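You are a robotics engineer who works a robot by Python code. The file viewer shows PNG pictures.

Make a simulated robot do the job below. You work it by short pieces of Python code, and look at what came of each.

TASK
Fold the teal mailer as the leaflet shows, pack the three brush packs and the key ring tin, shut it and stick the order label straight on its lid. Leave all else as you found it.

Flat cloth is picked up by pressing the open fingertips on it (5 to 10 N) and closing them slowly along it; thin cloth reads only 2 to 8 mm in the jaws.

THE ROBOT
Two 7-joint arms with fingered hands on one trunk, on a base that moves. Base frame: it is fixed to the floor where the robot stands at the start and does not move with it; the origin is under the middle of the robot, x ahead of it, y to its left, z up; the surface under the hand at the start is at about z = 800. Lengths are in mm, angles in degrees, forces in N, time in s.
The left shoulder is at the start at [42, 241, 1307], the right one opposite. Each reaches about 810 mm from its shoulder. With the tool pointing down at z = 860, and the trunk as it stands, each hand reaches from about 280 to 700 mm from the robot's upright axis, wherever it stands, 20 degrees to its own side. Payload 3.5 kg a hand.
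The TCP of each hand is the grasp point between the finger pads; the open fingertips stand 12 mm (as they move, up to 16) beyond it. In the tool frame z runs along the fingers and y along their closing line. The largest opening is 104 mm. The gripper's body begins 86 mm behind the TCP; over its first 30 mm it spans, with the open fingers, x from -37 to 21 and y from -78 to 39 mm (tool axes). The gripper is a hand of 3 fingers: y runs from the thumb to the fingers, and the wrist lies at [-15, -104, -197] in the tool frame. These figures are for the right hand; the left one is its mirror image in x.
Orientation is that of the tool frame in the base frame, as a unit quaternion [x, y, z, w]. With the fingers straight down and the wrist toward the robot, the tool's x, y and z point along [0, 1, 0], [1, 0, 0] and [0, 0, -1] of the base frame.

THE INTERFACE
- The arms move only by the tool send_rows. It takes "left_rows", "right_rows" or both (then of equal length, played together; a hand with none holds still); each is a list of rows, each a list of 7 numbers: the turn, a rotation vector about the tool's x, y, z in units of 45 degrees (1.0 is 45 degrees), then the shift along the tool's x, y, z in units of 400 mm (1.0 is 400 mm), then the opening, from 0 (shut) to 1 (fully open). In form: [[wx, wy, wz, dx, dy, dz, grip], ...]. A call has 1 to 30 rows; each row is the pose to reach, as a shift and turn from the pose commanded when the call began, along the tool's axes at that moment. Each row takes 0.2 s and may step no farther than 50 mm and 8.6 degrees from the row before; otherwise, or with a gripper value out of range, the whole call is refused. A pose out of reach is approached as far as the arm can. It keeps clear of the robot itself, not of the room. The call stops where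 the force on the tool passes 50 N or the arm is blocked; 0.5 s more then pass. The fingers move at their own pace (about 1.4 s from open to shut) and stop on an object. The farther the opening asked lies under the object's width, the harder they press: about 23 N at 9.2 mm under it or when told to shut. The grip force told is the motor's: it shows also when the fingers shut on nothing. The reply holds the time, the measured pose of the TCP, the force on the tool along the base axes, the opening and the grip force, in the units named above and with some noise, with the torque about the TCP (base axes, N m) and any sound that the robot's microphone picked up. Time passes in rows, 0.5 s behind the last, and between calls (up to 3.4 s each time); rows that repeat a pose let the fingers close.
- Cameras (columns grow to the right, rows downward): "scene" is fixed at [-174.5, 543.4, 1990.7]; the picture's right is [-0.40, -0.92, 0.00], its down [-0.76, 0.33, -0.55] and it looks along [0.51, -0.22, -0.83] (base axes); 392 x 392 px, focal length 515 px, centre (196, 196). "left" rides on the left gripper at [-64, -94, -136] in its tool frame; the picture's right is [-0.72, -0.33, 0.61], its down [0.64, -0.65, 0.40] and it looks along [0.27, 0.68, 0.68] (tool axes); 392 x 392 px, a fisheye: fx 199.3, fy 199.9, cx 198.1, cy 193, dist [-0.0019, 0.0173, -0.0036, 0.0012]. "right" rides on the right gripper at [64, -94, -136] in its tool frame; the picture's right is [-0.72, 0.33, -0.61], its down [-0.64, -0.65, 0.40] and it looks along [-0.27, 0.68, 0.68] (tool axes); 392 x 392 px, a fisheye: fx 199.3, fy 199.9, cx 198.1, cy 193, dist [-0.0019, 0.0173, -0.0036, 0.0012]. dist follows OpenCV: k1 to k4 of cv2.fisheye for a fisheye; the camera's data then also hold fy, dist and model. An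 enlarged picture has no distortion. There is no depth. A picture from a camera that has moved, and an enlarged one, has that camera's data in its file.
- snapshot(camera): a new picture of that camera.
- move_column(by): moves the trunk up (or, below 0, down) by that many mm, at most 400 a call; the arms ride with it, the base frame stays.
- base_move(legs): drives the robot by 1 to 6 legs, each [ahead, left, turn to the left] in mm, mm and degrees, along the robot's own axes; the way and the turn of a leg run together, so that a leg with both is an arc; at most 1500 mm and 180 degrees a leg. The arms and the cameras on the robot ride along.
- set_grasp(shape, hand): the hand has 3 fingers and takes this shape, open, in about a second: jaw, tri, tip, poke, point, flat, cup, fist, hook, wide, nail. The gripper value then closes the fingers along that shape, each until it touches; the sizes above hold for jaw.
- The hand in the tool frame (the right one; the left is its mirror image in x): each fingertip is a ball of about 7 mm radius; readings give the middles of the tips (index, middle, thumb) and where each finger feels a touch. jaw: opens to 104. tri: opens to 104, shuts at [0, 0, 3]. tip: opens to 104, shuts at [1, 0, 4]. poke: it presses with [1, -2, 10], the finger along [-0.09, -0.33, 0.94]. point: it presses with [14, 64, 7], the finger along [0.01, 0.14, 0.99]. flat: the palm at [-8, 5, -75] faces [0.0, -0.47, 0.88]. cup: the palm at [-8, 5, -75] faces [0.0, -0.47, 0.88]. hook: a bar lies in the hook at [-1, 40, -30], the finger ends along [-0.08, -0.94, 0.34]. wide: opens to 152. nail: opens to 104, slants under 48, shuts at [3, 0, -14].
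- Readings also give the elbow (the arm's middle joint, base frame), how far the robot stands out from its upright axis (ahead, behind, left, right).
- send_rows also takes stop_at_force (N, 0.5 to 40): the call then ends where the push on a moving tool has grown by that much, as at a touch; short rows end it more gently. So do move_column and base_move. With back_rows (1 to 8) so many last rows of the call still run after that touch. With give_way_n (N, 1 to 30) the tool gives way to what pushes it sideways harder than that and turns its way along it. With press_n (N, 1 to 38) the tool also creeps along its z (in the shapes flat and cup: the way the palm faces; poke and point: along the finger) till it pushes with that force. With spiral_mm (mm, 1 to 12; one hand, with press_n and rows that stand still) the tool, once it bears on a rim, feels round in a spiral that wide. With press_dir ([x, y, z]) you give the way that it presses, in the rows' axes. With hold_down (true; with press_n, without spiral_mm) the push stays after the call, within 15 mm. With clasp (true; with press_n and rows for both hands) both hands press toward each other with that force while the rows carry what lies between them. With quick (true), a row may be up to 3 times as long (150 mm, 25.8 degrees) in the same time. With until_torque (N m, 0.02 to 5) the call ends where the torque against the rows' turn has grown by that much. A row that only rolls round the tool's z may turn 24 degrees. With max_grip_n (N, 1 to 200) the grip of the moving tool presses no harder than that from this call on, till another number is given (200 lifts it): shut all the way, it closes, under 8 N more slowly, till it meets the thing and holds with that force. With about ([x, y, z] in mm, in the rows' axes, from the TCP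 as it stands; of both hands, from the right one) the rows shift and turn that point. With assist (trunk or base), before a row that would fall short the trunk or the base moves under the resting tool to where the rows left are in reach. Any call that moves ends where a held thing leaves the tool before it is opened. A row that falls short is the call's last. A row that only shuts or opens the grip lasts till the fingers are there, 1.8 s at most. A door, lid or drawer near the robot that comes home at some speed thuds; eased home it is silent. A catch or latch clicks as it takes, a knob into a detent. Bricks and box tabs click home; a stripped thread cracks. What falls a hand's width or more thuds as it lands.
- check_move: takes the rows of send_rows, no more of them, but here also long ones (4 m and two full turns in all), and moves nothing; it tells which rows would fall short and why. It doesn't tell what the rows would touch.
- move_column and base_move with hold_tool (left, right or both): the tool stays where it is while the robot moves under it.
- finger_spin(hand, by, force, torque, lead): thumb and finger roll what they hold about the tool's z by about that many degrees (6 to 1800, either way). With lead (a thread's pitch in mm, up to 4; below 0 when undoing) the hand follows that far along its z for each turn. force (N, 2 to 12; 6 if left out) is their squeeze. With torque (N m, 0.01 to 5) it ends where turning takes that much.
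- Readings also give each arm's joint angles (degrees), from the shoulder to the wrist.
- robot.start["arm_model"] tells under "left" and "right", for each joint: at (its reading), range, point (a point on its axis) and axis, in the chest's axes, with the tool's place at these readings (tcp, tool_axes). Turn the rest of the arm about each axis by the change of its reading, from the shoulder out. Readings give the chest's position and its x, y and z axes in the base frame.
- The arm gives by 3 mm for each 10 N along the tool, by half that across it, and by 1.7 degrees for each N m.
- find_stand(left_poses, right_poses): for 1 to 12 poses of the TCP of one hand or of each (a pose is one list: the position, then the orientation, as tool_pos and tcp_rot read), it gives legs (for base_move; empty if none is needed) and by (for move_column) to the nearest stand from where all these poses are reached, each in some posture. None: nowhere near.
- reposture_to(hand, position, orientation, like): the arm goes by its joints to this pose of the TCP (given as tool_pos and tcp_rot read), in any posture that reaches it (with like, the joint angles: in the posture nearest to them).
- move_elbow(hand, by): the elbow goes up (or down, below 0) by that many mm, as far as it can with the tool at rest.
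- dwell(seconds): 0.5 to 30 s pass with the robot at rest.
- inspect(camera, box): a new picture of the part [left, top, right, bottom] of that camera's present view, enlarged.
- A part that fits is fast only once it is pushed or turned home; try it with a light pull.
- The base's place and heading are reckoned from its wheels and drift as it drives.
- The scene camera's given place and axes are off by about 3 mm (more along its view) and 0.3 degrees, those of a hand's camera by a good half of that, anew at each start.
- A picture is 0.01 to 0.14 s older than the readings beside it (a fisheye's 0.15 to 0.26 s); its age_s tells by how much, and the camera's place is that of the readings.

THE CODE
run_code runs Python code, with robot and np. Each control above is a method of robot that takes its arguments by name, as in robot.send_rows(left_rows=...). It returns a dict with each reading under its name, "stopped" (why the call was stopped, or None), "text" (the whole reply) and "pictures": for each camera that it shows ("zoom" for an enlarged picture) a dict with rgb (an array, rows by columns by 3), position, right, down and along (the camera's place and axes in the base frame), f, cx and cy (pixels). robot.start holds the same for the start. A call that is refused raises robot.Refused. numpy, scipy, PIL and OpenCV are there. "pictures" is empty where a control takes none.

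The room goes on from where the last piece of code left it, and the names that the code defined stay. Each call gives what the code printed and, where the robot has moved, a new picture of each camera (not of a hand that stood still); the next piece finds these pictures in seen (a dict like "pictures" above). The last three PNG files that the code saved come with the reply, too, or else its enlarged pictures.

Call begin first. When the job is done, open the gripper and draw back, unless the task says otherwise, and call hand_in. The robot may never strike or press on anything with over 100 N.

Request:
begin()

```text
The code runs in /workdir/runs/start0.
t: 0.0
left_tool_pos: [458.8, 312.5, 1005.5]
left_tcp_rot: [0.707, 0.707, 0.0, 0.0]
left_wrist_force: [-0.4, 0.0, 0.6]
left_ft_torque: [0.02, 0.01, 0.01]
left_gripper_width: 103.8
left_grasp_force: 0.0
left_shape: jaw
left_fingertips: [[-6.0, 58.0, 2.9], [10.8, 59.1, 3.2], [0.0, -59.0, 2.3]]
left_joint angles: [15.8, 32.9, -3.8, 119.6, 27.7, -89.2, 18.5]
left_elbow: [126.9, 401.4, 1065.9]
right_tool_pos: [407.2, -37.4, 977.6]
right_tcp_rot: [0.707, 0.707, 0.0, 0.0]
right_wrist_force: [-0.6, -0.5, -0.2]
right_ft_torque: [-0.02, 0.01, 0.0]
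right_gripper_width: 103.5
right_grasp_force: 0.1
right_shape: jaw
right_fingertips: [[6.0, 58.1, 3.4], [-10.5, 58.7, 3.7], [-0.2, -58.7, 1.8]]
right_joint angles: [30.9, 11.2, -53.3, 118.1, -1.1, -103.5, 53.8]
right_elbow: [196.2, -277.9, 1046.3]
trunk travel left (down, up): [-402.0, 352.0]
robot x, y, heading: [0.9, 1.8, -0.0]
stands out: [536.0, 240.0, 474.0, 347.0]
chest position: [21.7, 0.3, 1308.4]
chest axes: [[0.9982, 0.0, -0.0605], [0.0, 1.0, 0.0], [0.0605, 0.0, 0.9982]]
at 0 s; pictures: scene, right, left
```

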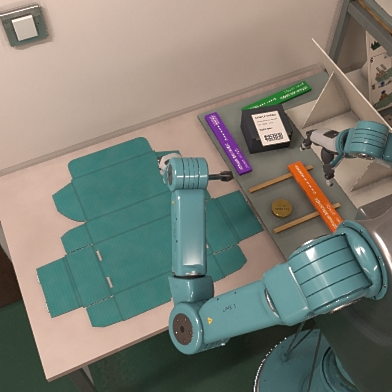

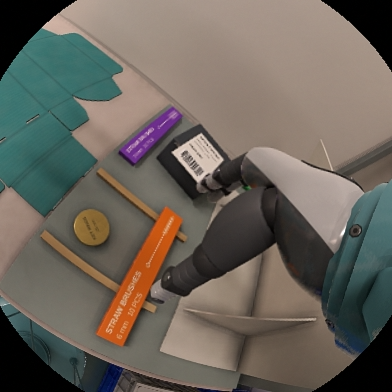

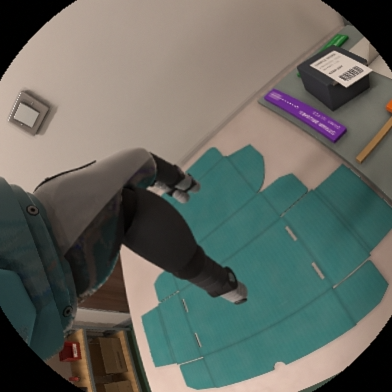

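```python
import json
print({k:(v if k!='pictures' else None) for k,v in robot.start.items() if k not in ('text',)})
from PIL import Image
def save(img,name):
    Image.fromarray(img).save(name)
r=robot.inspect(camera='scene',box=[20,120,270,370]); 
print(r['text']); z=r['pictures']['zoom']; print(z['rgb'].shape,{k:v for k,v in z.items() if k!='rgb'})
save(z['rgb'],'a.png')
r=robot.inspect(camera='scene',box=[190,50,392,252]); save(r['pictures']['zoom']['rgb'],'b.png')
r=robot.inspect(camera='scene',box=[300,10,392,150]); save(r['pictures']['zoom']['rgb'],'c.png')
```

```text
{'stopped': None, 't': 0.0, 'left_tool_pos': [458.8, 312.5, 1005.5], 'left_tcp_rot': [0.707, 0.707, 0.0, 0.0], 'left_wrist_force': [-0.4, 0.0, 0.6], 'left_ft_torque': [0.02, 0.01, 0.01], 'left_gripper_width': 103.8, 'left_grasp_force': 0.0, 'left_shape': 'jaw', 'left_fingertips': [[-6.0, 58.0, 2.9], [10.8, 59.1, 3.2], [0.0, -59.0, 2.3]], 'left_joint angles': [15.8, 32.9, -3.8, 119.6, 27.7, -89.2, 18.5], 'left_elbow': [126.9, 401.4, 1065.9], 'right_tool_pos': [407.2, -37.4, 977.6], 'right_tcp_rot': [0.707, 0.707, 0.0, 0.0], 'right_wrist_force': [-0.6, -0.5, -0.2], 'right_ft_torque': [-0.02, 0.01, 0.0], 'right_gripper_width': 103.5, 'right_grasp_force': 0.1, 'right_shape': 'jaw', 'right_fingertips': [[6.0, 58.1, 3.4], [-10.5, 58.7, 3.7], [-0.2, -58.7, 1.8]], 'right_joint angles': [30.9, 11.2, -53.3, 118.1, -1.1, -103.5, 53.8], 'right_elbow': [196.2, -277.9, 1046.3], 'trunk travel left (down, up)': [-402.0, 352.0], 'robot x, y, heading': [0.9, 1.8, -0.0], 'stands out': [536.0, 240.0, 474.0, 347.0], 'chest position': [21.7, 0.3, 1308.4], 'chest axes': [[0.9982, 0.0, -0.0605], [0.0, 1.0, 0.0], [0.0605, 0.0, 0.9982]], 'pictures': None, 'arm_model': {'left': {'at': [15.8, 32.86, -3.83, 119.58, 27.66, -89.2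, 18.47], 'range': [[-66.0, 170.0], [-23.0, 147.0], [-147.0, 147.0], [2.0, 144.0], [-164.0, 164.0], [-115.0, 115.0], [-172.0, 172.0]], 'point': [[20.0, 173.5, 0.0], [20.0, 240.5, 0.0], [40.7, 289.6, -73.1], [116.8, 402.6, -237.0], [201.4, 387.1, -199.9], [339.7, 327.2, -85.4], [375.4, 327.2, -127.2]], 'axis': [[0.0, -1.0, 0.0], [0.9622, 0.0, 0.2723], [-0.2287, -0.5427, 0.8082], [0.0832, -0.8381, -0.5392], [-0.7306, 0.3166, -0.605], [-0.2409, -0.9485, -0.2055], [-0.649, 0.0, 0.7607]], 'slides': [False, False, False, False, False, False, False], 'tcp': [455.9, 312.1, -275.9], 'tool_axes': [[-0.0001, 1.0, -0.0001], [0.9982, 0.0001, 0.0605], [0.0605, -0.0001, -0.9982]]}, 'right': {'at': [30.91, 11.18, -53.34, 118.11, -1.1, -103.5, 53.84], 'range': [[-66.0, 170.0], [-23.0, 147.0], [-147.0, 147.0], [2.0, 144.0], [-164.0, 164.0], [-115.0, 115.0], [-172.0, 172.0]], 'point': [[20.0, -173.5, 0.0], [20.0, -240.5, 0.0], [65.6, -258.1, -76.2], [189.0, -276.4, -248.9], [235.2, -200.7, -218.9], [289.1, -52.0, -114.9], [324.8, -52.0, -156.8]], 'axis': [[0.0, -1.0, 0.0], [-0.858, 0.0, -0.5137], [0.5039, -0.194, -0.8417], [0.6288, -0.5857, 0.5114], [0.2849, 0.7855, 0.5494], [0.6148, -0.5894, 0.524], [0.6486, -0.0001, -0.7611]], 'slides': [False, False, False, False, False, False, False], 'tcp': [405.2, -36.9, -305.6], 'tool_axes': [[-0.0005, 1.0, -0.0005], [0.9982, 0.0005, 0.06], [0.06, -0.0005, -0.9982]]}}}
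1.57 times; it has an f, cx and cy of its own
(392, 392, 3) {'position': array([-174.5,  543.4, 1990.7]), 'right': array([-0.4012, -0.916 ,  0.    ]), 'down': array([-0.7629,  0.3341, -0.5534]), 'along': array([ 0.507 , -0.222 , -0.8329]), 'f': 807.8, 'cx': 276.0, 'cy': 119.2, 'age_s': 0.108}
at 0 s; pictures: a.png, b.png, c.png
```

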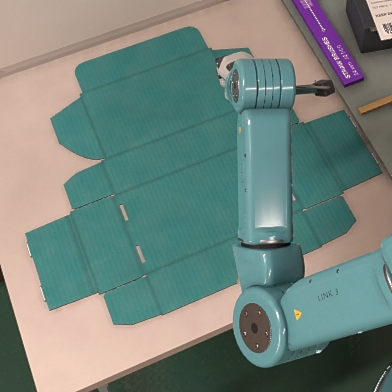

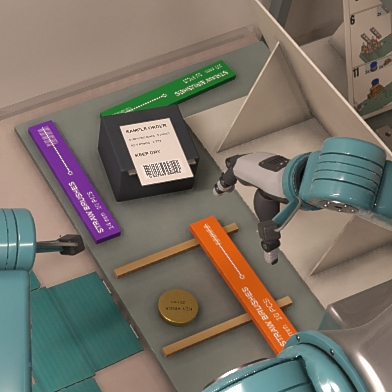

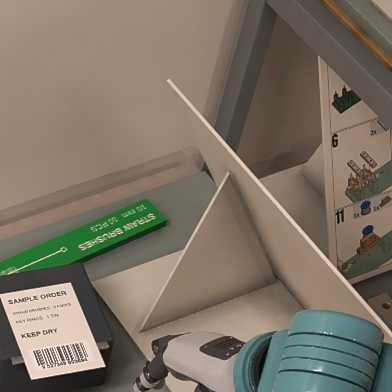

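```python
print(robot.start['text'] if 'text' in robot.start else '')
r=robot.inspect(camera='right',box=[100,200,392,392]); save(r['pictures']['zoom']['rgb'],'a.png'); print(r['text'])
r=robot.inspect(camera='left',box=[130,130,392,392]); save(r['pictures']['zoom']['rgb'],'b.png'); print(r['text'])
r=robot.inspect(camera='left',box=[0,250,160,392]); save(r['pictures']['zoom']['rgb'],'c.png')
z=r['pictures']['zoom'];print({k:v for k,v in z.items() if k!='rgb'})
```

```text
t: 0.0
left_tool_pos: [458.8, 312.5, 1005.5]
left_tcp_rot: [0.707, 0.707, 0.0, 0.0]
left_wrist_force: [-0.4, 0.0, 0.6]
left_ft_torque: [0.02, 0.01, 0.01]
left_gripper_width: 103.8
left_grasp_force: 0.0
left_shape: jaw
left_fingertips: [[-6.0, 58.0, 2.9], [10.8, 59.1, 3.2], [0.0, -59.0, 2.3]]
left_joint angles: [15.8, 32.9, -3.8, 119.6, 27.7, -89.2, 18.5]
left_elbow: [126.9, 401.4, 1065.9]
right_tool_pos: [407.2, -37.4, 977.6]
right_tcp_rot: [0.707, 0.707, 0.0, 0.0]
right_wrist_force: [-0.6, -0.5, -0.2]
right_ft_torque: [-0.02, 0.01, 0.0]
right_gripper_width: 103.5
right_grasp_force: 0.1
right_shape: jaw
right_fingertips: [[6.0, 58.1, 3.4], [-10.5, 58.7, 3.7], [-0.2, -58.7, 1.8]]
right_joint angles: [30.9, 11.2, -53.3, 118.1, -1.1, -103.5, 53.8]
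right_elbow: [196.2, -277.9, 1046.3]
trunk travel left (down, up): [-402.0, 352.0]
robot x, y, heading: [0.9, 1.8, -0.0]
stands out: [536.0, 240.0, 474.0, 347.0]
chest position: [21.7, 0.3, 1308.4]
chest axes: [[0.9982, 0.0, -0.0605], [0.0, 1.0, 0.0], [0.0605, 0.0, 0.9982]]
0.66 times; it has an f, cx and cy of its own
0.73 times; it has an f, cx and cy of its own
{'position': array([ 366.7,  247.6, 1140.9]), 'right': array([-0.3254, -0.7193, -0.6137]), 'down': array([-0.6532,  0.6403, -0.4042]), 'along': array([ 0.6837,  0.2694, -0.6783]), 'f': 201.5, 'cx': 431.9, 'cy': -40.3, 'age_s': 0.213}
at 0 s; pictures: a.png, b.png, c.png
```

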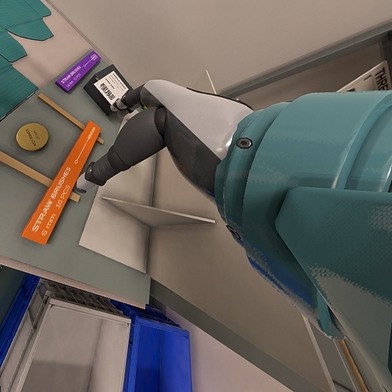

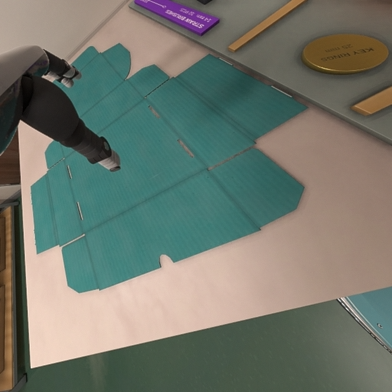

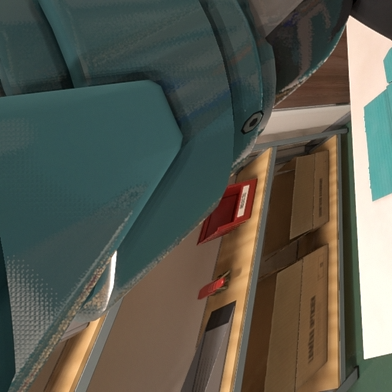

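```python
import cv2, time
from scipy.spatial.transform import Rotation as Rot, Slerp
np.set_printoptions(precision=1,suppress=True,linewidth=150)
S=dict(robot.start)
def upd(r):
    for k,v in r.items():
        if k not in('pictures','text'): S[k]=v
    return r
def ray(p,u,v):
    if 'dist' in p and p.get('dist') is not None:
        K=np.array([[p['f'],0,p['cx']],[0,p.get('fy',p['f']),p['cy']],[0,0,1.]])
        xd=(u-p['cx'])/p['f']; yd=(v-p['cy'])/p.get('fy',p['f'])
        td=np.hypot(xd,yd); k=p['dist']; th=td
        for i in range(20):
            th=td/(1+k[0]*th**2+k[1]*th**4+k[2]*th**6+k[3]*th**8)
        d=np.array([np.sin(th)*xd/max(td,1e-9),np.sin(th)*yd/max(td,1e-9),np.cos(th)])
    else:
        d=np.array([(u-p['cx'])/p['f'],(v-p['cy'])/p.get('fy',p['f']),1.])
    w=d[0]*np.array(p['right'])+d[1]*np.array(p['down'])+d[2]*np.array(p['along'])
    return np.array(p['position'],float), w/np.linalg.norm(w)
def onz(p,u,v,z):
    o,d=ray(p,u,v); return o+d*(z-o[2])/d[2]
def proj(p,X):
    X=np.atleast_2d(np.array(X,float))-np.array(p['position'])
    x=X@np.array(p['right']);y=X@np.array(p['down']);z=X@np.array(p['along'])
    if 'dist' in p and p.get('dist') is not None:
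        r=np.hypot(x,y);th=np.arctan2(r,z);k=p['dist']
        td=th*(1+k[0]*th**2+k[1]*th**4+k[2]*th**6+k[3]*th**8)
        s=td/np.maximum(r,1e-9)
        return np.c_[p['cx']+p['f']*x*s,p['cy']+p.get('fy',p['f'])*y*s]
    return np.c_[p['cx']+p['f']*x/z,p['cy']+p.get('fy',p['f'])*y/z]
def tri(*obs):
    A=np.zeros((3,3));b=np.zeros(3);rs=[]
    for p,u,v in obs:
        o,d=ray(p,u,v);M=np.eye(3)-np.outer(d,d);A+=M;b+=M@o;rs.append((o,M))
    X=np.linalg.solve(A,b)
    return X,[round(float(np.linalg.norm(M@(X-o))),1) for o,M in rs]
P0=robot.start['pictures']
for k,p in P0.items(): print(k,{a:b for a,b in p.items() if a!='rgb'})
sc=P0['scene'];ri=P0['right'];le=P0['left']
print('tin',tri((sc,282,208),(ri,91,228)))
print('board top far corner',tri((sc,311.5,39),(ri,321,140)))
print('orange corner',tri((sc,300,161),(ri,182,217)))
for n,(u,v) in dict(table_fl=(48,381),table_bl=(0,178),wall=(200,108),lid1=(68,163),lid2=(145,137),fr1=(91,327),wl1=(37,268),wl2=(51,318)).items(): print(n,onz(sc,u,v,800))
```

```text
scene {'position': array([-174.5,  543.4, 1990.7]), 'right': array([-0.4, -0.9,  0. ]), 'down': array([-0.8,  0.3, -0.6]), 'along': array([ 0.5, -0.2, -0.8]), 'f': 515.2, 'cx': 196.0, 'cy': 196.0, 'age_s': 0.108}
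right {'position': array([ 313. ,   28.8, 1114.8]), 'right': array([ 0.3, -0.7,  0.6]), 'down': array([-0.7, -0.6, -0.4]), 'along': array([ 0.7, -0.3, -0.7]), 'f': 199.3, 'cx': 198.1, 'cy': 193.0, 'fy': 199.9, 'dist': array([-0.,  0., -0.,  0.]), 'model': 'fisheye', 'age_s': 0.248}
left {'position': array([ 366.7,  247.6, 1140.9]), 'right': array([-0.3, -0.7, -0.6]), 'down': array([-0.7,  0.6, -0.4]), 'along': array([ 0.7,  0.3, -0.7]), 'f': 199.3, 'cx': 198.1, 'cy': 193.0, 'fy': 199.9, 'dist': array([-0.,  0., -0.,  0.]), 'model': 'fisheye', 'age_s': 0.213}
tin (array([404.7,  38.8, 828.7]), [0.9, 0.9])
board top far corner (array([ 719.8, -184.9, 1076.2]), [0.2, 0.2])
orange corner (array([503.9, -66.6, 859.5]), [1.3, 1.3])
table_fl [227.5 729.4 800. ]
table_bl [829.9 711.4 800. ]
wall [848.2  81.9 800. ]
lid1 [804.3 519.8 800. ]
lid2 [806.6 281.  800. ]
fr1 [308.3 604.1 800. ]
wl1 [511.2 683.9 800. ]
wl2 [368.1 685.4 800. ]
at 0 s; pictures: none, as the robot has not moved
```

```python
print(onz(sc,391,136,1076.2),onz(sc,350,86,1076.2))
r=robot.inspect(camera='scene',box=[320,0,392,72]); save(r['pictures']['zoom']['rgb'],'a.png')
r=robot.inspect(camera='scene',box=[320,60,392,132]); save(r['pictures']['zoom']['rgb'],'b.png')
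r=robot.inspect(camera='right',box=[150,260,350,392]); save(r['pictures']['zoom']['rgb'],'c.png')
```

```text
[ 353.9 -179.7 1076.2] [ 529.2 -182.2 1076.2]
at 0 s; pictures: a.png, b.png, c.png
```

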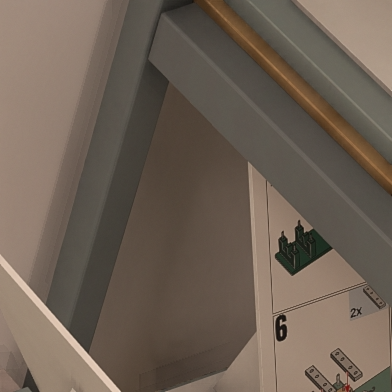

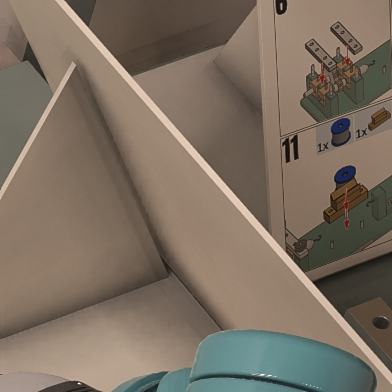

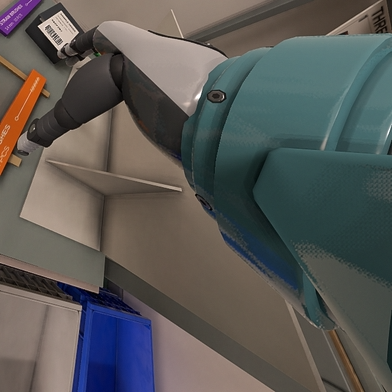

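```python
def pose(h): return np.array(S[h+'_tool_pos'],float), Rot.from_quat(S[h+'_tcp_rot'])
G={'left':1.0,'right':1.0}
CMD={}
def cpose(h):
    return CMD[h] if CMD.get(h) is not None else pose(h)
RD=Rot.from_matrix(np.array([[0,1,0],[1,0,0],[0,0,-1.]]).T)
def Rz(a): return Rot.from_euler('z',a,degrees=True)
def Ry(a): return Rot.from_euler('y',a,degrees=True)
def Rx(a): return Rot.from_euler('x',a,degrees=True)
def RZY(z,y):
    z=np.array(z,float);z/=np.linalg.norm(z);y=np.array(y,float);y-=z*(y@z);y/=np.linalg.norm(y)
    return Rot.from_matrix(np.c_[np.cross(y,z),y,z])
def interp(p0,R0,g0,wps,step=40,astep=8):
    out=[]
    for w in wps:
        p1=p0 if w[0] is None else np.array(w[0],float); R1=R0 if len(w)<2 or w[1] is None else w[1]; g1=g0 if len(w)<3 or w[2] is None else w[2]
        rv=(R0.inv()*R1).as_rotvec()
        n=max(1,int(np.ceil(np.linalg.norm(p1-p0)/step-1e-6)),int(np.ceil(np.degrees(np.linalg.norm(rv))/astep-1e-6)))
        for i in range(1,n+1):
            out.append((p0+(p1-p0)*i/n,R0*Rot.from_rotvec(rv*i/n),g1))
        p0,R0,g0=p1,R1,g1
    return out
def torows(p0,R0,ps):
    return [list(map(float,np.r_[np.degrees((R0.inv()*R).as_rotvec())/45,R0.inv().apply(p-p0)/400,g])) for p,R,g in ps]
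def brief(r,hs=('left','right')):
    s=f"t={r.get('t')} stop={r.get('stopped')}"
    for h in hs:
        if h+'_tool_pos' in r:
            R=Rot.from_quat(r[h+'_tcp_rot']).as_matrix()
            s+=f"\n {h}: p={r[h+'_tool_pos']} z={np.round(R[:,2],2).tolist()} y={np.round(R[:,1],2).tolist()} F={r[h+'_wrist_force']} w={r[h+'_gripper_width']} gf={r[h+'_grasp_force']}"
    for l in r['text'].split('\n'):
        if any(k in l.lower() for k in('sound','click','thud','short','touch','heard','blocked')): s+='\n  >'+l
    print(s)
LAST={}
def play(paths,quiet=False,**kw):
    hs=list(paths); n=max(len(v) for v in paths.values())
    for h in hs: paths[h]=list(paths[h])+[paths[h][-1]]*(n-len(paths[h]))
    i=0
    while i<n:
        a={}
        for h in hs:
            p0,R0=cpose(h); a[h+'_rows']=torows(p0,R0,paths[h][i:i+30])
        r=upd(robot.send_rows(**a,**kw)); LAST['r']=r
        for h in hs:
            p,R,g=paths[h][min(i+29,n-1)]; G[h]=g
            pm,Rm=pose(h)
            ok=r['stopped'] is None and not any(k in kw for k in('press_n','give_way_n')) and 'short' not in r['text']
            CMD[h]=(p,R) if ok else None
            if ok and np.linalg.norm(S[h+'_wrist_force'])<1.5 and np.linalg.norm(pm-p)>3: CMD[h]=None
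        if r['stopped']: break
        i+=30
    if not quiet: brief(r,hs)
    return r
def go(h,*wps,step=40,astep=8,**kw):
    p0,R0=cpose(h)
    return play({h:interp(p0,R0,G[h],wps,step,astep)},**kw)
def chk(h,*wps):
    p0,R0=cpose(h); ps=interp(p0,R0,G[h],wps,1000,170)
    r=robot.check_move(**{h+'_rows':torows(p0,R0,ps)}); print(r['text'])
def snap(c): return robot.snapshot(camera=c)['pictures'][c]
def zoom(c,box,name=None,scale=1):
    z=robot.inspect(camera=c,box=[int(b) for b in box])['pictures']['zoom']
    if name: 
        im=z['rgb']
        if scale!=1: im=cv2.resize(im,None,fx=scale,fy=scale,interpolation=cv2.INTER_CUBIC)
        save(im,name)
    return z
r=go('right',([407,-37,1180],),([380,-120,1200],Rz(-50)*RD))
print(r['text'])
```

```text
t=3.1 stop=None
 right: p=[380.8, -120.2, 1199.9] z=[-0.0, -0.0, -1.0] y=[0.64, -0.76, 0.0] F=[-0.1, -0.8, 0.7] w=103.6 gf=0.1
t: 3.1
left_tool_pos: [458.8, 312.6, 1005.1]
left_tcp_rot: [0.707, 0.707, 0.0, 0.0]
left_wrist_force: [0.0, -0.9, 0.8]
left_ft_torque: [0.0, 0.0, -0.01]
left_gripper_width: 103.8
left_grasp_force: 0.1
left_shape: jaw
left_fingertips: [[-6.0, 58.0, 2.9], [10.8, 59.1, 3.2], [0.0, -59.0, 2.3]]
left_joint angles: [15.6, 32.9, -4.0, 119.3, 27.5, -88.8, 18.4]
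left_elbow: [124.0, 401.6, 1068.7]
right_tool_pos: [380.8, -120.2, 1199.9]
right_tcp_rot: [0.939, 0.343, -0.002, 0.001]
right_wrist_force: [-0.1, -0.8, 0.7]
right_ft_torque: [0.03, -0.01, -0.02]
right_gripper_width: 103.6
right_grasp_force: 0.1
right_shape: jaw
right_fingertips: [[6.0, 58.1, 3.4], [-10.5, 58.7, 3.7], [-0.2, -58.7, 1.8]]
right_joint angles: [115.0, 22.2, -92.7, 121.2, 89.1, -115.6, 143.6]
right_elbow: [312.2, -329.3, 1413.7]
right joints allow a turn about the tool's z of: [80.0, -290.0]
trunk travel left (down, up): [-402.0, 352.0]
robot x, y, heading: [0.9, 1.8, -0.0]
stands out: [536.0, 240.0, 474.0, 382.0]
chest position: [23.2, 0.5, 1309.9]
chest axes: [[0.9982, 0.0, -0.0595], [0.0, 1.0, 0.0], [0.0595, 0.0, 0.9982]]
at 3 s; pictures: scene, right
```

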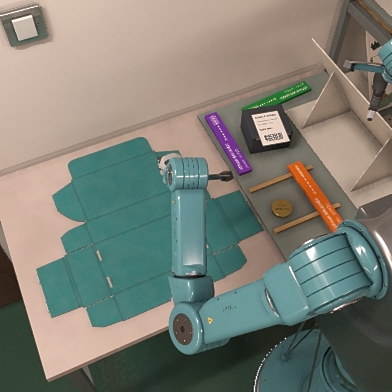

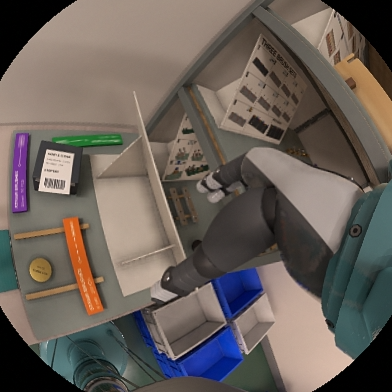

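```python
ri2=seen['right'];print(ri2['position'])
z=zoom('right',[90,60,250,220],'a.png',2)
z2=zoom('right',[90,180,250,340],'b.png',2)
sc2=seen['scene']
print(tri((sc,311.5,39),(ri2,135,92)))
print(tri((sc,347,10),(ri2,183,85)))
```

```text
[ 368.2   -5.8 1336.1]
(array([ 770.2, -228.7, 1027.8]), [3.9, 3.9])
(array([ 743.7, -313.6, 1112.3]), [9.8, 9.8])
at 3 s; pictures: a.png, b.png
```

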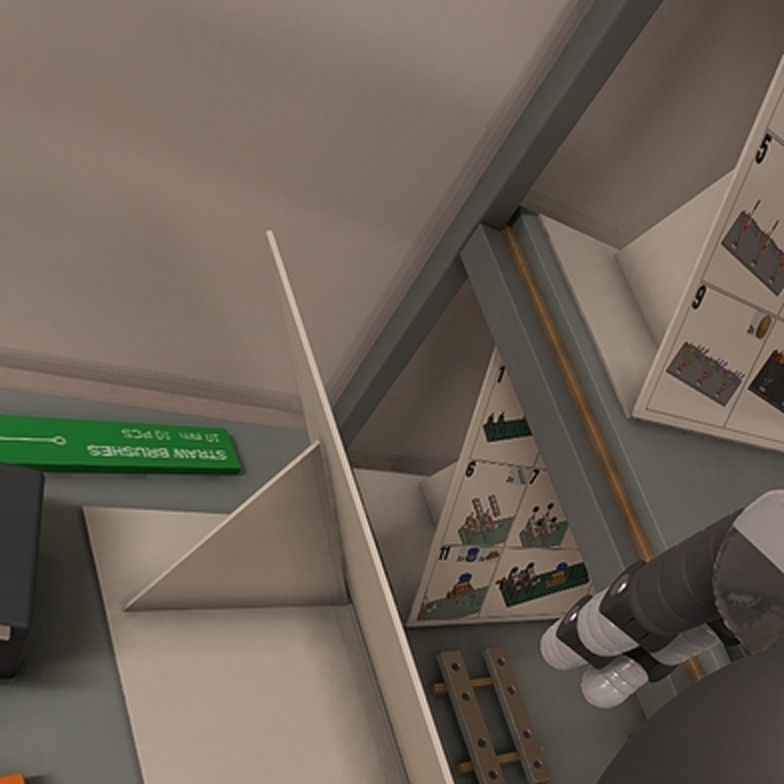

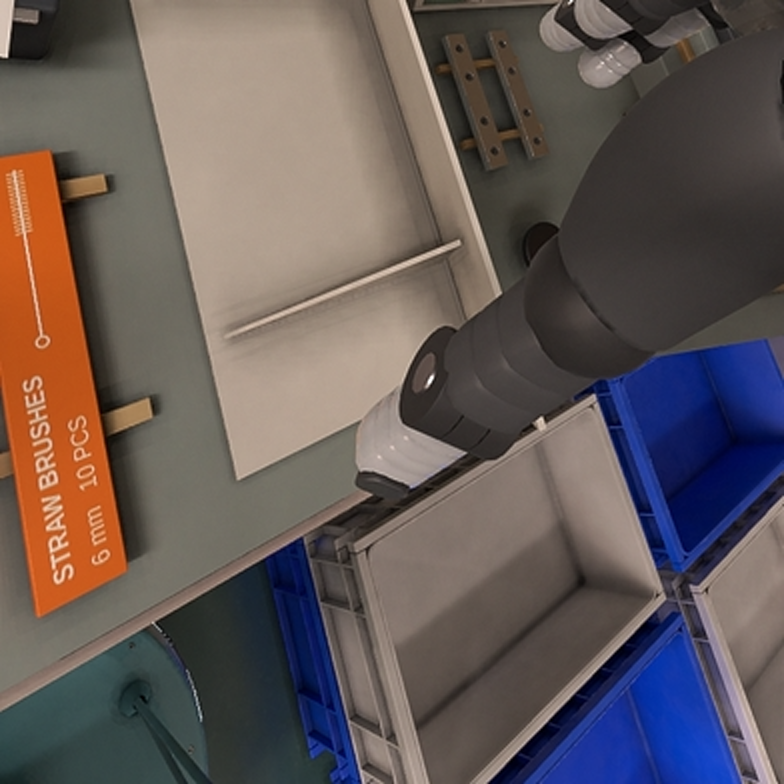

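```python
zs=zoom('scene',[320,0,392,72]); zb=zoom('scene',[300,10,392,102],'c.png',2)
print(tri((zb,2*50/2,2*0+123),(z,135,116)))
print('rail end low',tri((zs,150,60),(z,461/2,260/2)))
print('rail end top',tri((zs,163,14),(z,480/2,226/2)))
print('leaflet lower corner',tri((zoom('scene',[320,60,392,132]),281,291),(z,410/2,623/2)))
go('right',([330,-200,1200],Rz(-50)*RD))
```

```text
(array([ 760.2, -220.6, 1037.6]), [3.1, 3.1])
rail end low (array([ 852.9, -416. , 1004.2]), [8.8, 8.8])
rail end top (array([ 841.6, -403.8, 1044.7]), [7.6, 7.6])
leaflet lower corner (array([ 611.4, -400.1,  805. ]), [5.6, 5.6])
t=4.0 stop=stopped in row 2 (right hand): the arm was blocked; the commanded pose is now the measured one
 right: p=[368.5, -131.1, 1199.1] z=[-0.0, -0.0, -1.0] y=[0.64, -0.76, 0.0] F=[-0.2, -0.5, 0.6] w=103.6 gf=0.1
  >stopped in row 2 (right hand): the arm was blocked; the commanded pose is now the measured one
at 4 s; pictures: scene, right, c.png
```

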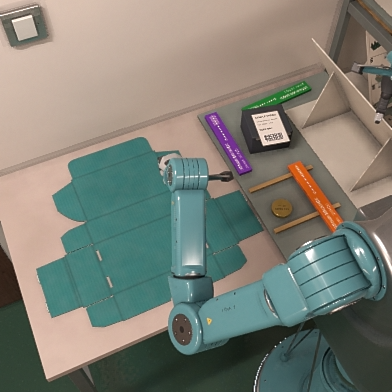

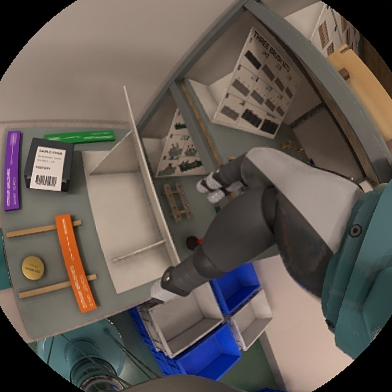

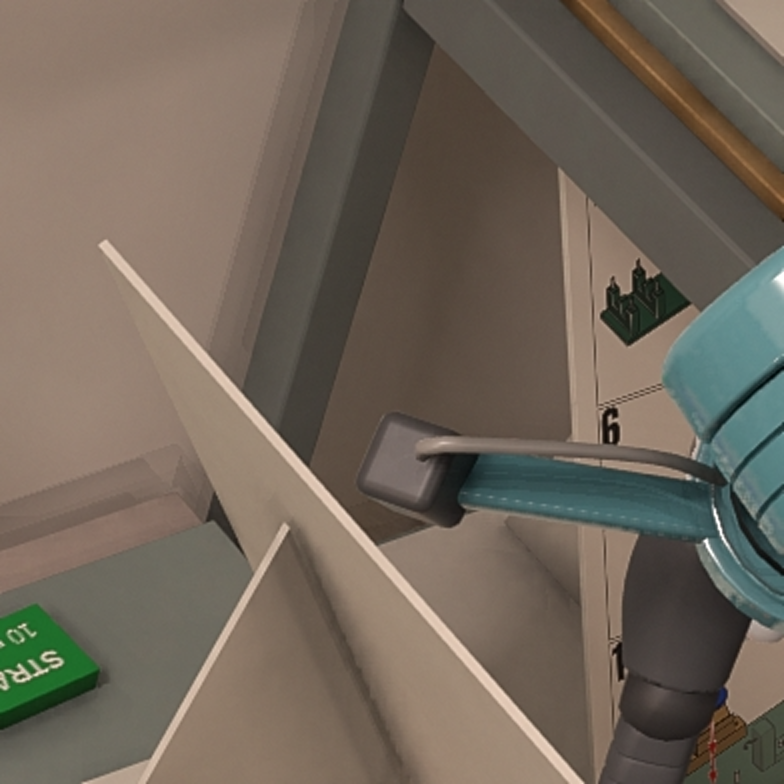

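```python
print(LAST['r']['text'])
ri3=seen['right']
z=zoom('right',[180,0,392,200],'a.png',2)
```

```text
t: 4.0
left_tool_pos: [458.3, 312.5, 1005.0]
left_tcp_rot: [0.707, 0.707, 0.0, 0.001]
left_wrist_force: [0.1, -0.2, 0.6]
left_ft_torque: [-0.05, 0.04, 0.01]
left_gripper_width: 103.8
left_grasp_force: 0.0
left_shape: jaw
left_fingertips: [[-6.0, 58.0, 2.9], [10.8, 59.1, 3.2], [0.0, -59.0, 2.3]]
left_joint angles: [15.9, 32.9, -4.0, 119.7, 27.6, -89.4, 18.6]
left_elbow: [127.0, 404.4, 1063.3]
right_tool_pos: [368.5, -131.1, 1199.1]
right_tcp_rot: [0.939, 0.343, -0.001, 0.002]
right_wrist_force: [-0.2, -0.5, 0.6]
right_ft_torque: [-0.01, -0.05, -0.02]
right_gripper_width: 103.6
right_grasp_force: 0.1
right_shape: jaw
right_fingertips: [[6.0, 58.1, 3.4], [-10.5, 58.7, 3.7], [-0.2, -58.7, 1.8]]
right_joint angles: [118.9, 24.5, -95.4, 124.9, 91.7, -112.8, 145.0]
right_elbow: [302.1, -339.4, 1427.9]
right joints allow a turn about the tool's z of: [80.0, -300.0]
the right forearm leant on something, up to 33 N
trunk travel left (down, up): [-400.0, 354.0]
robot x, y, heading: [0.9, 1.8, -0.0]
stands out: [536.0, 240.0, 475.0, 395.0]
chest position: [19.6, 0.8, 1307.2]
chest axes: [[0.9982, -0.0002, -0.0606], [0.0002, 1.0, -0.0011], [0.0606, 0.001, 0.9982]]
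stops so far: 1
stopped in row 2 (right hand): the arm was blocked; the commanded pose is now the measured one
at 4 s; pictures: a.png
```

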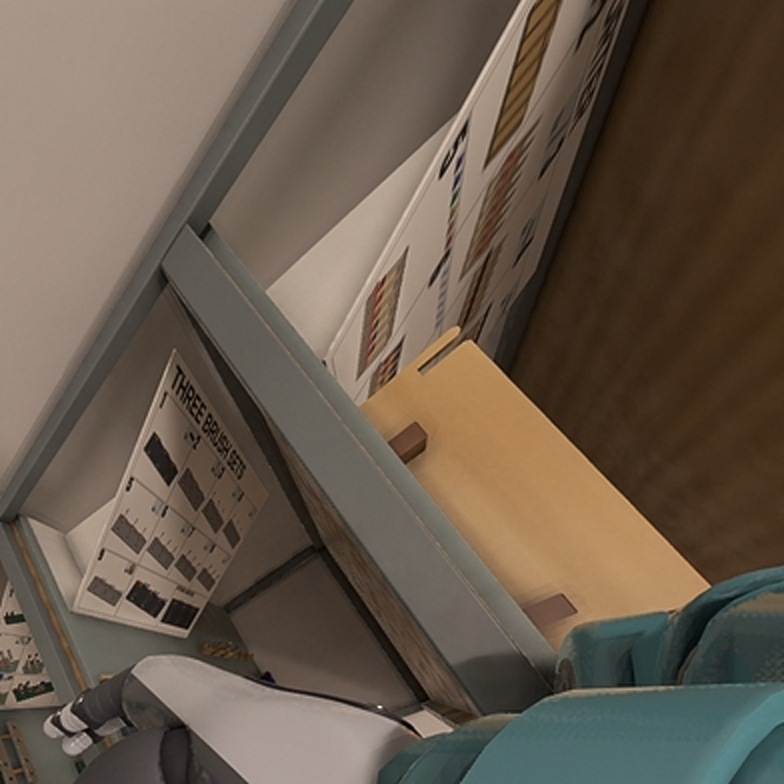

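```python
def info(r=None):
    r=r or LAST['r']
    for l in r['text'].split('\n'):
        if any(k in l for k in('elbow','joint','leant','robot x','stands','chest pos','trunk')): print('   ',l)
_brief=brief
def brief(r,hs=('left','right')):
    s=f"t={r.get('t')} stop={r.get('stopped')}"
    for h in hs:
        if h+'_tool_pos' in r:
            R=Rot.from_quat(r[h+'_tcp_rot']).as_matrix()
            s+=f"\n {h}: p={r[h+'_tool_pos']} z={np.round(R[:,2],2).tolist()} y={np.round(R[:,1],2).tolist()} F={r[h+'_wrist_force']} w={r[h+'_gripper_width']} gf={r[h+'_grasp_force']} elb={r[h+'_elbow']}"
    known=('t:','left_','right_','trunk travel','robot x','stands out','chest ','stops so far','right joints allow','left joints allow','stopped in')
    for l in r['text'].split('\n'):
        if l and not l.startswith(known): s+='\n  >'+l
    print(s)
r=go('right',([410,-70,1190],),step=20)
if not r['stopped']:
    r=go('right',([410,-37,1100],RD),step=20,astep=5); info()
```

```text
t=5.3 stop=None
 right: p=[411.9, -69.5, 1188.6] z=[-0.0, -0.0, -1.0] y=[0.65, -0.76, 0.0] F=[-0.8, -0.4, -0.4] w=103.6 gf=0.0 elb=[304.2, -266.6, 1453.6]
  >the right forearm leant on something, up to 6 N
t=7.7 stop=None
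 right: p=[409.6, -38.8, 1098.7] z=[0.0, 0.0, -1.0] y=[1.0, 0.0, 0.0] F=[-0.5, 0.3, -0.1] w=103.6 gf=0.1 elb=[321.6, -311.4, 1407.8]
    left_joint angles: [16.1, 32.9, -3.9, 119.9, 27.8, -89.7, 18.7]
    left_elbow: [123.5, 403.5, 1062.2]
    right_joint angles: [115.8, 18.6, -113.0, 124.3, 62.0, -76.0, 111.9]
    right_elbow: [321.6, -311.4, 1407.8]
    right joints allow a turn about the tool's z of: [90.0, -60.0]
    trunk travel left (down, up): [-400.0, 354.0]
    robot x, y, heading: [0.9, 1.8, -0.0]
    stands out: [536.0, 240.0, 474.0, 379.0]
    chest position: [22.6, 0.3, 1304.7]
at 8 s; pictures: scene, right
```

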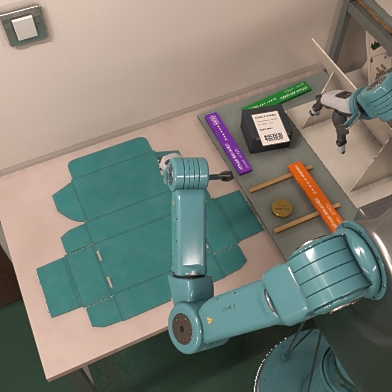

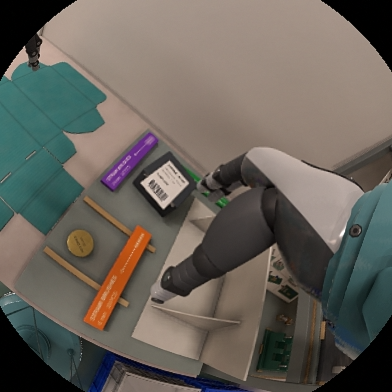

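```python
print(onz(le,135,337,0),onz(le,150,385,0), onz(sc,20,300,0),onz(sc,0,305,0))
r=upd(robot.base_move(legs=[[0,300,0]])); CMD.clear(); brief(r); info(r)
```

```text
[ 678.2 1873.3    0. ] [ 212.6 1843.8    0. ] [858.3 877.1   0. ] [869.5 956.6   0. ]
t=10.0 stop=None
 left: p=[460.0, 607.4, 1004.4] z=[0.0, 0.0, -1.0] y=[1.0, -0.0, 0.0] F=[0.1, 0.6, -0.3] w=103.8 gf=0.1 elb=[125.4, 699.9, 1062.0]
 right: p=[409.9, 258.9, 1098.8] z=[0.0, 0.0, -1.0] y=[1.0, 0.0, 0.0] F=[0.1, 0.7, -0.1] w=103.6 gf=0.0 elb=[316.1, -13.4, 1406.7]
    left_joint angles: [16.1, 32.9, -3.9, 119.9, 27.8, -89.7, 18.7]
    left_elbow: [125.4, 699.9, 1062.0]
    right_joint angles: [115.9, 18.6, -112.9, 124.0, 62.4, -76.0, 111.6]
    right_elbow: [316.1, -13.4, 1406.7]
    trunk travel left (down, up): [-399.0, 355.0]
    robot x, y, heading: [-4.6, 295.3, -0.1]
    stands out: [536.0, 240.0, 474.0, 379.0]
    chest position: [21.9, 297.2, 1304.5]
at 10 s; pictures: scene, right, left
```

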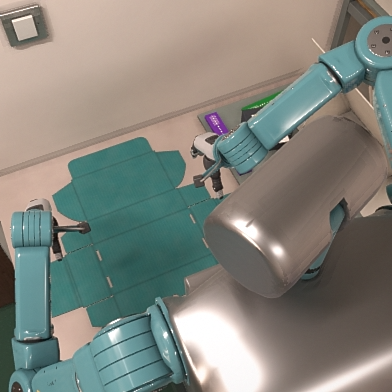

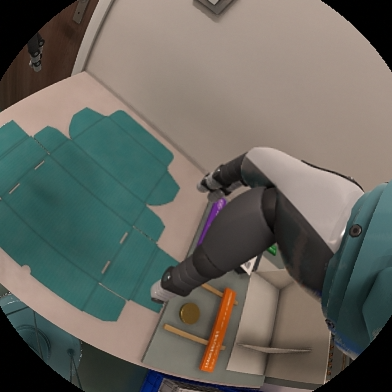

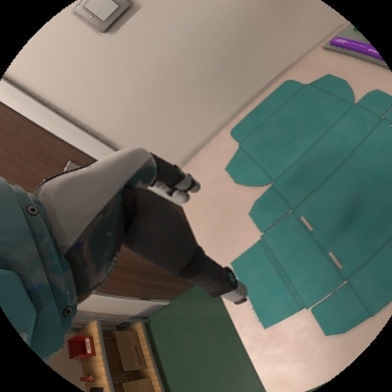

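```python
FL={}
FL['s1']=zoom('scene',[30,130,150,250]);FL['s2']=zoom('scene',[110,120,230,240]);FL['s3']=zoom('scene',[30,210,150,330]);FL['s4']=zoom('scene',[110,190,230,310])
FL['r']=zoom('right',[0,100,200,330],'a.png',2);FL['l']=zoom('left',[215,65,392,345],'b.png',2)
FL['r0']=seen['right'];FL['l0']=seen['left']
RF=RZY([1,0,0],[0,0,-1])
chk('right',([560,150,1190],RF),([560,-230,1180],RF))
r=go('right',([560,150,1190],RF)); info()
```

```text
right hand would fall short: row 2, 3 (row 2: the arm would meet the robot's body; short by 14.0 mm and 12.0 degrees; another posture of the arm reaches the last pose; with assist the robot looks for a place from which the rows are in reach)
right fingertips at the last pose, as now bent (base frame): [[563.0, -237.0, 1122.0], [564.0, -220.0, 1121.0], [562.0, -231.0, 1239.0]]
t=14.9 stop=None
 right: p=[549.4, 155.8, 1182.7] z=[0.99, 0.15, -0.02] y=[0.01, -0.15, -0.99] F=[0.0, 1.2, 0.2] w=103.6 gf=0.1 elb=[202.5, 124.9, 1056.0]
  >right hand out of reach, approached as far as the arm can: row 22 (row 22: the arm would meet the robot's body; short by 5.0 mm and 4.0 degrees)
    left_joint angles: [16.1, 33.1, -4.0, 119.9, 27.8, -89.5, 18.8]
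    left_elbow: [123.7, 700.8, 1064.3]
    right_joint angles: [30.5, -11.9, -13.8, 123.2, -14.8, -99.8, 172.9]
    right_elbow: [202.5, 124.9, 1056.0]
    right joints allow a turn about the tool's z of: [0.0, -360.0]
    trunk travel left (down, up): [-399.0, 355.0]
    robot x, y, heading: [-4.6, 295.7, -0.1]
    stands out: [565.0, 240.0, 474.0, 303.0]
    chest position: [21.9, 296.8, 1304.7]
at 15 s; pictures: scene, right, a.png, b.png
```

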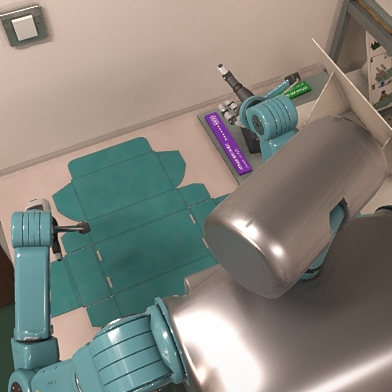

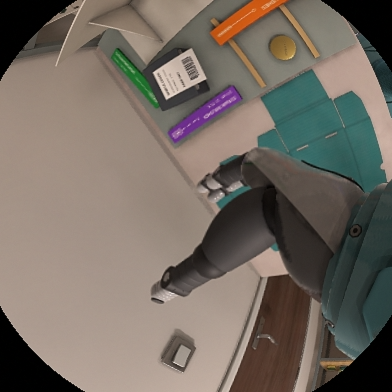

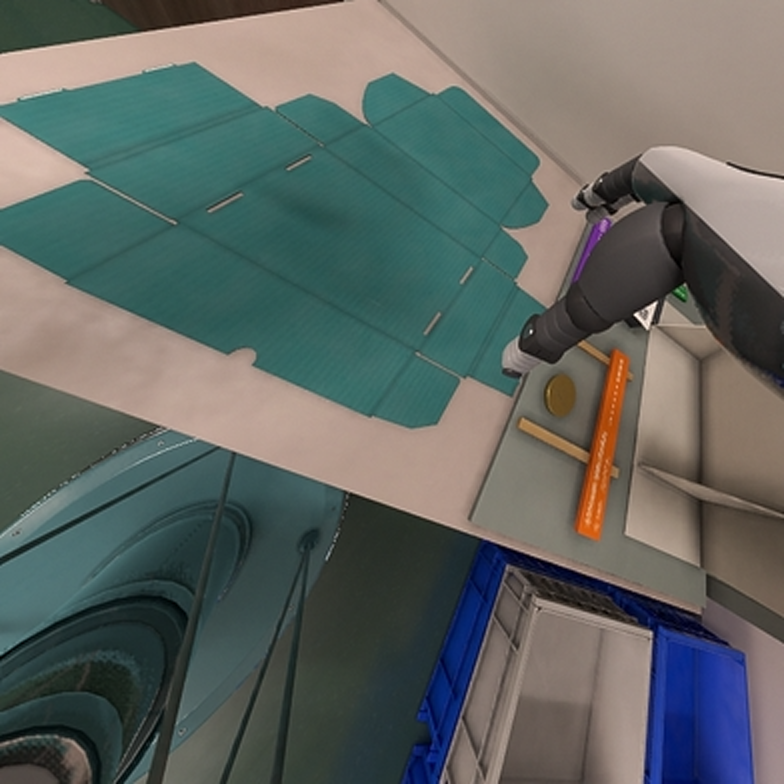

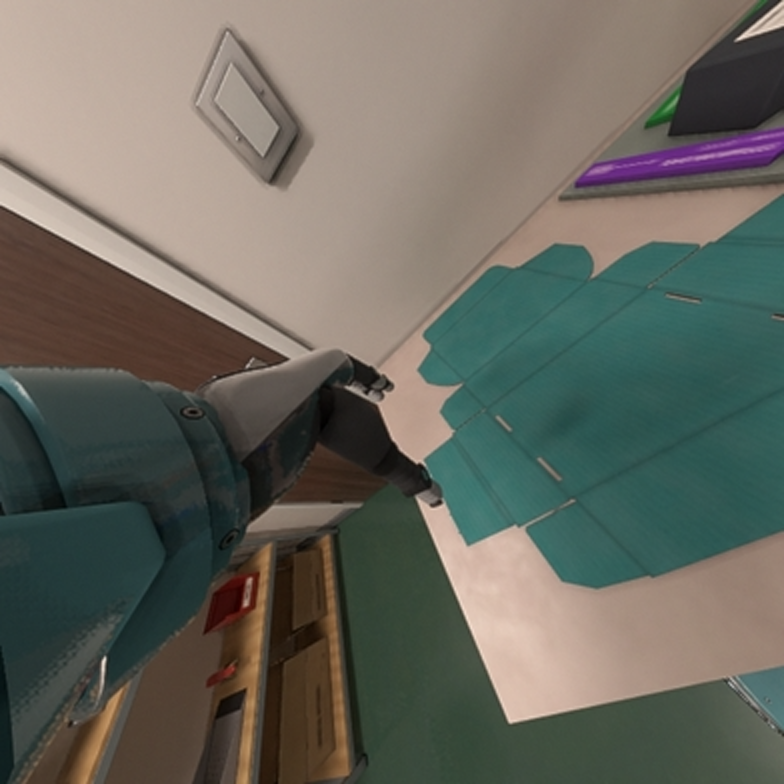

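```python
AM=robot.start['arm_model']
from scipy.optimize import least_squares
def chest():
    return np.array(S['chest position'],float), np.array(S['chest axes'],float).T
def fk(h,q,ch=None):
    m=AM[h]; R=np.eye(3); t=np.zeros(3); pts=[]
    for i in range(7):
        a=np.array(m['axis'][i]);a=a/np.linalg.norm(a);p=np.array(m['point'][i])
        pts.append(R@p+t)
        Ri=Rot.from_rotvec(a*np.radians(q[i]-m['at'][i])).as_matrix()
        t=R@(p-Ri@p)+t; R=R@Ri
    c,C=ch or chest()
    T=R@np.array(m['tcp'])+t; TR=R@np.array(m['tool_axes']).T
    return C@T+c, Rot.from_matrix(C@TR), [C@p+c for p in pts]
for h in('left','right'):
    p,R,pts=fk(h,S[h+'_joint angles']); print(p,S[h+'_tool_pos'],np.degrees((R.inv()*pose(h)[1]).magnitude()),pts[3],S[h+'_elbow'])
def ik(h,p,R,q0,ch=None,wq=0.02):
    rg=np.array(AM[h]['range']);q0=np.clip(np.array(q0,float),rg[:,0]+1,rg[:,1]-1)
    def f(q):
        a,b,_=fk(h,q,ch); return np.r_[a-p,(R.inv()*b).as_rotvec()*200,wq*(q-q0)]
    s=least_squares(f,q0,bounds=(rg[:,0],rg[:,1]),max_nfev=40)
    e=f(s.x); return s.x,np.linalg.norm(e[:3]),np.degrees(np.linalg.norm(e[3:6])/200)
def campos(h,p,R): return p+R.apply([64 if h=='right' else -64,-94,-136])
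for roll in(0,-20,-40):
  for yaw in(0,-20):
    R=Rz(yaw)*RF*Rz(roll); p=np.array([540,-250,1180.])
    q,e,ea=ik('right',p,R,S['right_joint angles']); pts=fk('right',q)[2]
    print(roll,yaw,q,round(e,1),round(ea,1),'elb',pts[3],'wr',pts[5],'cam',campos('right',p,R))
```

```text
[ 460.8  607.4 1004.1] [460.1, 607.2, 1004.6] 0.10078262747400453 [ 125.9  700.2 1062.1] [123.7, 700.8, 1064.3]
[ 550.   155.4 1181.8] [549.4, 155.8, 1182.7] 0.13658045641994662 [ 199.5  124.8 1054.3] [202.5, 124.9, 1056.0]
0 0 [ 39.6  21.1  40.8  99.4  27.2 -98.7 146.6] 0.0 0.0 elb [ 220.3  -70.1 1094.1] wr [ 342.7 -234.8 1284.5] cam [ 404. -314. 1274.]
0 -20 [ 37.5  15.2  33.  107.4   8.  -92.6 165.3] 0.0 0.0 elb [ 221.4  -38.3 1078.8] wr [ 359.8 -168.3 1284.5] cam [ 390.3 -263.6 1274. ]
-20 0 [ 31.4  22.9  33.9 105.6  21.9 -88.1 140.6] 0.0 0.0 elb [ 189.1  -76.2 1074.5] wr [ 342.7 -200.  1273. ] cam [ 404.  -278.  1290.2]
-20 -20 [ 32.3  18.6  23.8 109.2  -1.8 -87.5 161.1] 0.0 0.0 elb [ 199.8  -51.5 1068.7] wr [ 371.7 -135.6 1273. ] cam [ 402.6 -229.8 1290.2]
-40 0 [ 22.4  27.   26.7 109.7  14.9 -75.2 138.1] 0.0 0.0 elb [ 150.2  -92.5 1063. ] wr [ 342.7 -171.2 1250.3] cam [ 404.  -238.6 1293.1]
-40 -20 [ 27.2  23.3  14.9 109.6 -12.2 -82.3 158.6] 0.0 0.0 elb [ 176.6  -70.2 1063.6] wr [ 381.5 -108.5 1250.3] cam [ 416.1 -192.8 1293.1]
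at 15 s; pictures: none, as the robot has not moved
```

```python
chk('right',([550,50,1190],RF),([540,-100,1190],RF),([540,-240,1185],RF))
r=go('right',([550,50,1190],RF),([540,-100,1190],RF),step=30); info()
```

```text
every row is in reach
right fingertips at the last pose, as now bent (base frame): [[543.0, -246.0, 1128.0], [544.0, -229.0, 1127.0], [542.0, -240.0, 1245.0]]
t=17.2 stop=None
 right: p=[540.6, -100.2, 1191.2] z=[1.0, 0.0, 0.0] y=[0.0, 0.0, -1.0] F=[-1.1, 0.1, -0.8] w=103.6 gf=0.0 elb=[212.7, -3.1, 1059.5]
    left_joint angles: [16.1, 33.1, -4.0, 119.9, 27.9, -89.6, 18.8]
    left_elbow: [123.8, 702.2, 1064.2]
    right_joint angles: [34.0, 9.1, 24.0, 121.7, 17.6, -103.3, 164.6]
    right_elbow: [212.7, -3.1, 1059.5]
    right joints allow a turn about the tool's z of: [30.0, -270.0]
    trunk travel left (down, up): [-399.0, 355.0]
    robot x, y, heading: [-4.6, 295.7, -0.1]
    stands out: [555.0, 240.0, 475.0, 480.0]
    chest position: [21.9, 296.8, 1304.3]
at 17 s; pictures: scene, right
```

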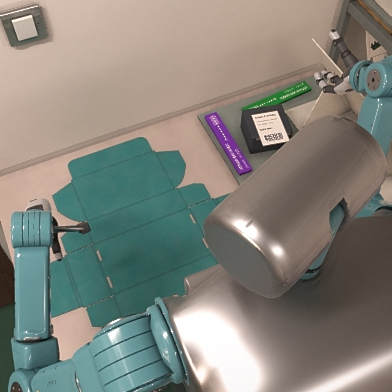

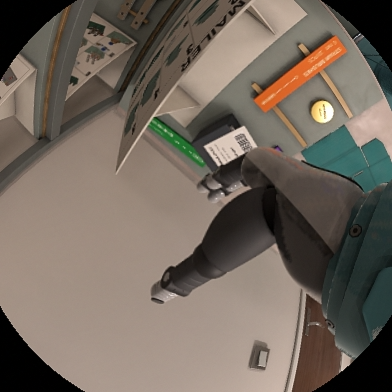

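```python
L1=seen['right']
r=go('right',([520,-255,1165],RF),step=20); info()
```

```text
t=19.3 stop=None
 right: p=[521.2, -253.2, 1165.3] z=[1.0, -0.0, 0.0] y=[0.0, 0.0, -1.0] F=[-0.1, 0.0, 0.2] w=103.6 gf=0.1 elb=[192.2, -80.6, 1080.7]
    left_joint angles: [16.1, 33.1, -4.0, 119.9, 27.8, -89.6, 18.8]
    left_elbow: [123.8, 702.2, 1064.2]
    right_joint angles: [33.3, 23.2, 41.9, 101.9, 32.7, -97.1, 148.4]
    right_elbow: [192.2, -80.6, 1080.7]
    right joints allow a turn about the tool's z of: [50.0, -360.0]
    trunk travel left (down, up): [-399.0, 355.0]
    robot x, y, heading: [-4.6, 295.7, -0.1]
    stands out: [536.0, 240.0, 475.0, 633.0]
    chest position: [22.0, 297.2, 1304.4]
at 19 s; pictures: scene, right
```

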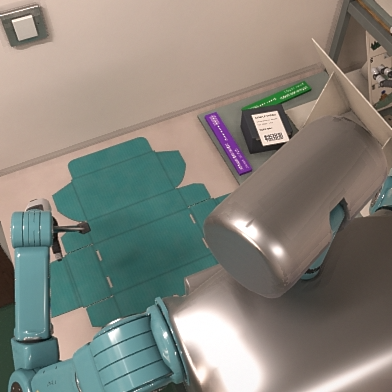

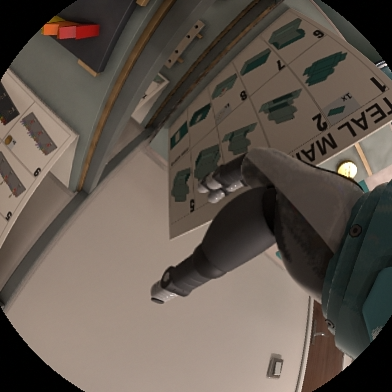

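```python
L2=seen['right']
A,e=tri((L1,117,174),(L2,170,238),(sc,311.5,39));print(A,e)
B,e=tri((L1,120,108),(L2,150,143));print(B,e)
def ortho(cam,O,U,V,W,H,res,nx=3,ny=3,full=None):
    # picture of the plane O+u*U+v*V, made of enlarged tiles
    full=full or snap(cam)
    O,U,V=map(lambda a:np.array(a,float),(O,U,V))
    w,h=int(W*res),int(H*res); out=np.zeros((h,w,3),np.uint8)
    for i in range(nx):
        for j in range(ny):
            x0,x1,y0,y1=w*i//nx,w*(i+1)//nx,h*j//ny,h*(j+1)//ny
            uu,vv=np.meshgrid(np.arange(x0,x1)+.5,np.arange(y0,y1)+.5)
            X=O+(uu.reshape(-1,1)*U+vv.reshape(-1,1)*V)/res
            px=proj(full,X); lo=np.clip(np.floor(px.min(0))-2,0,392);hi=np.clip(np.ceil(px.max(0))+2,0,392)
            if (hi-lo).min()<3: continue
            c=(lo+hi)/2; s=max((hi-lo).max(),24)/2; lo=np.clip(c-s,0,392);hi=np.clip(c+s,0,392)
            try: z=zoom(cam,[lo[0],lo[1],hi[0],hi[1]])
            except Exception as ex: z=full
            q=proj(z,X).astype(np.float32)-0.5
            out[y0:y1,x0:x1]=cv2.remap(z['rgb'],q[:,0].reshape(uu.shape),q[:,1].reshape(uu.shape),cv2.INTER_CUBIC)
    return out
V=(B-A);V[0]=0;V/=np.linalg.norm(V);print(V*100)
im=ortho('right',[310,A[1],A[2]]-V*5,[1,0,0],V,470,260,2.5,5,3,L2); save(im,'a.png')
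```

```text
[ 729.2 -195.7 1067.5] [5.2, 2.6, 3.0]
[ 840.1 -367.5  787.9] [5.8, 5.8]
[  0.  -52.3 -85.2]
at 19 s; pictures: a.png
```

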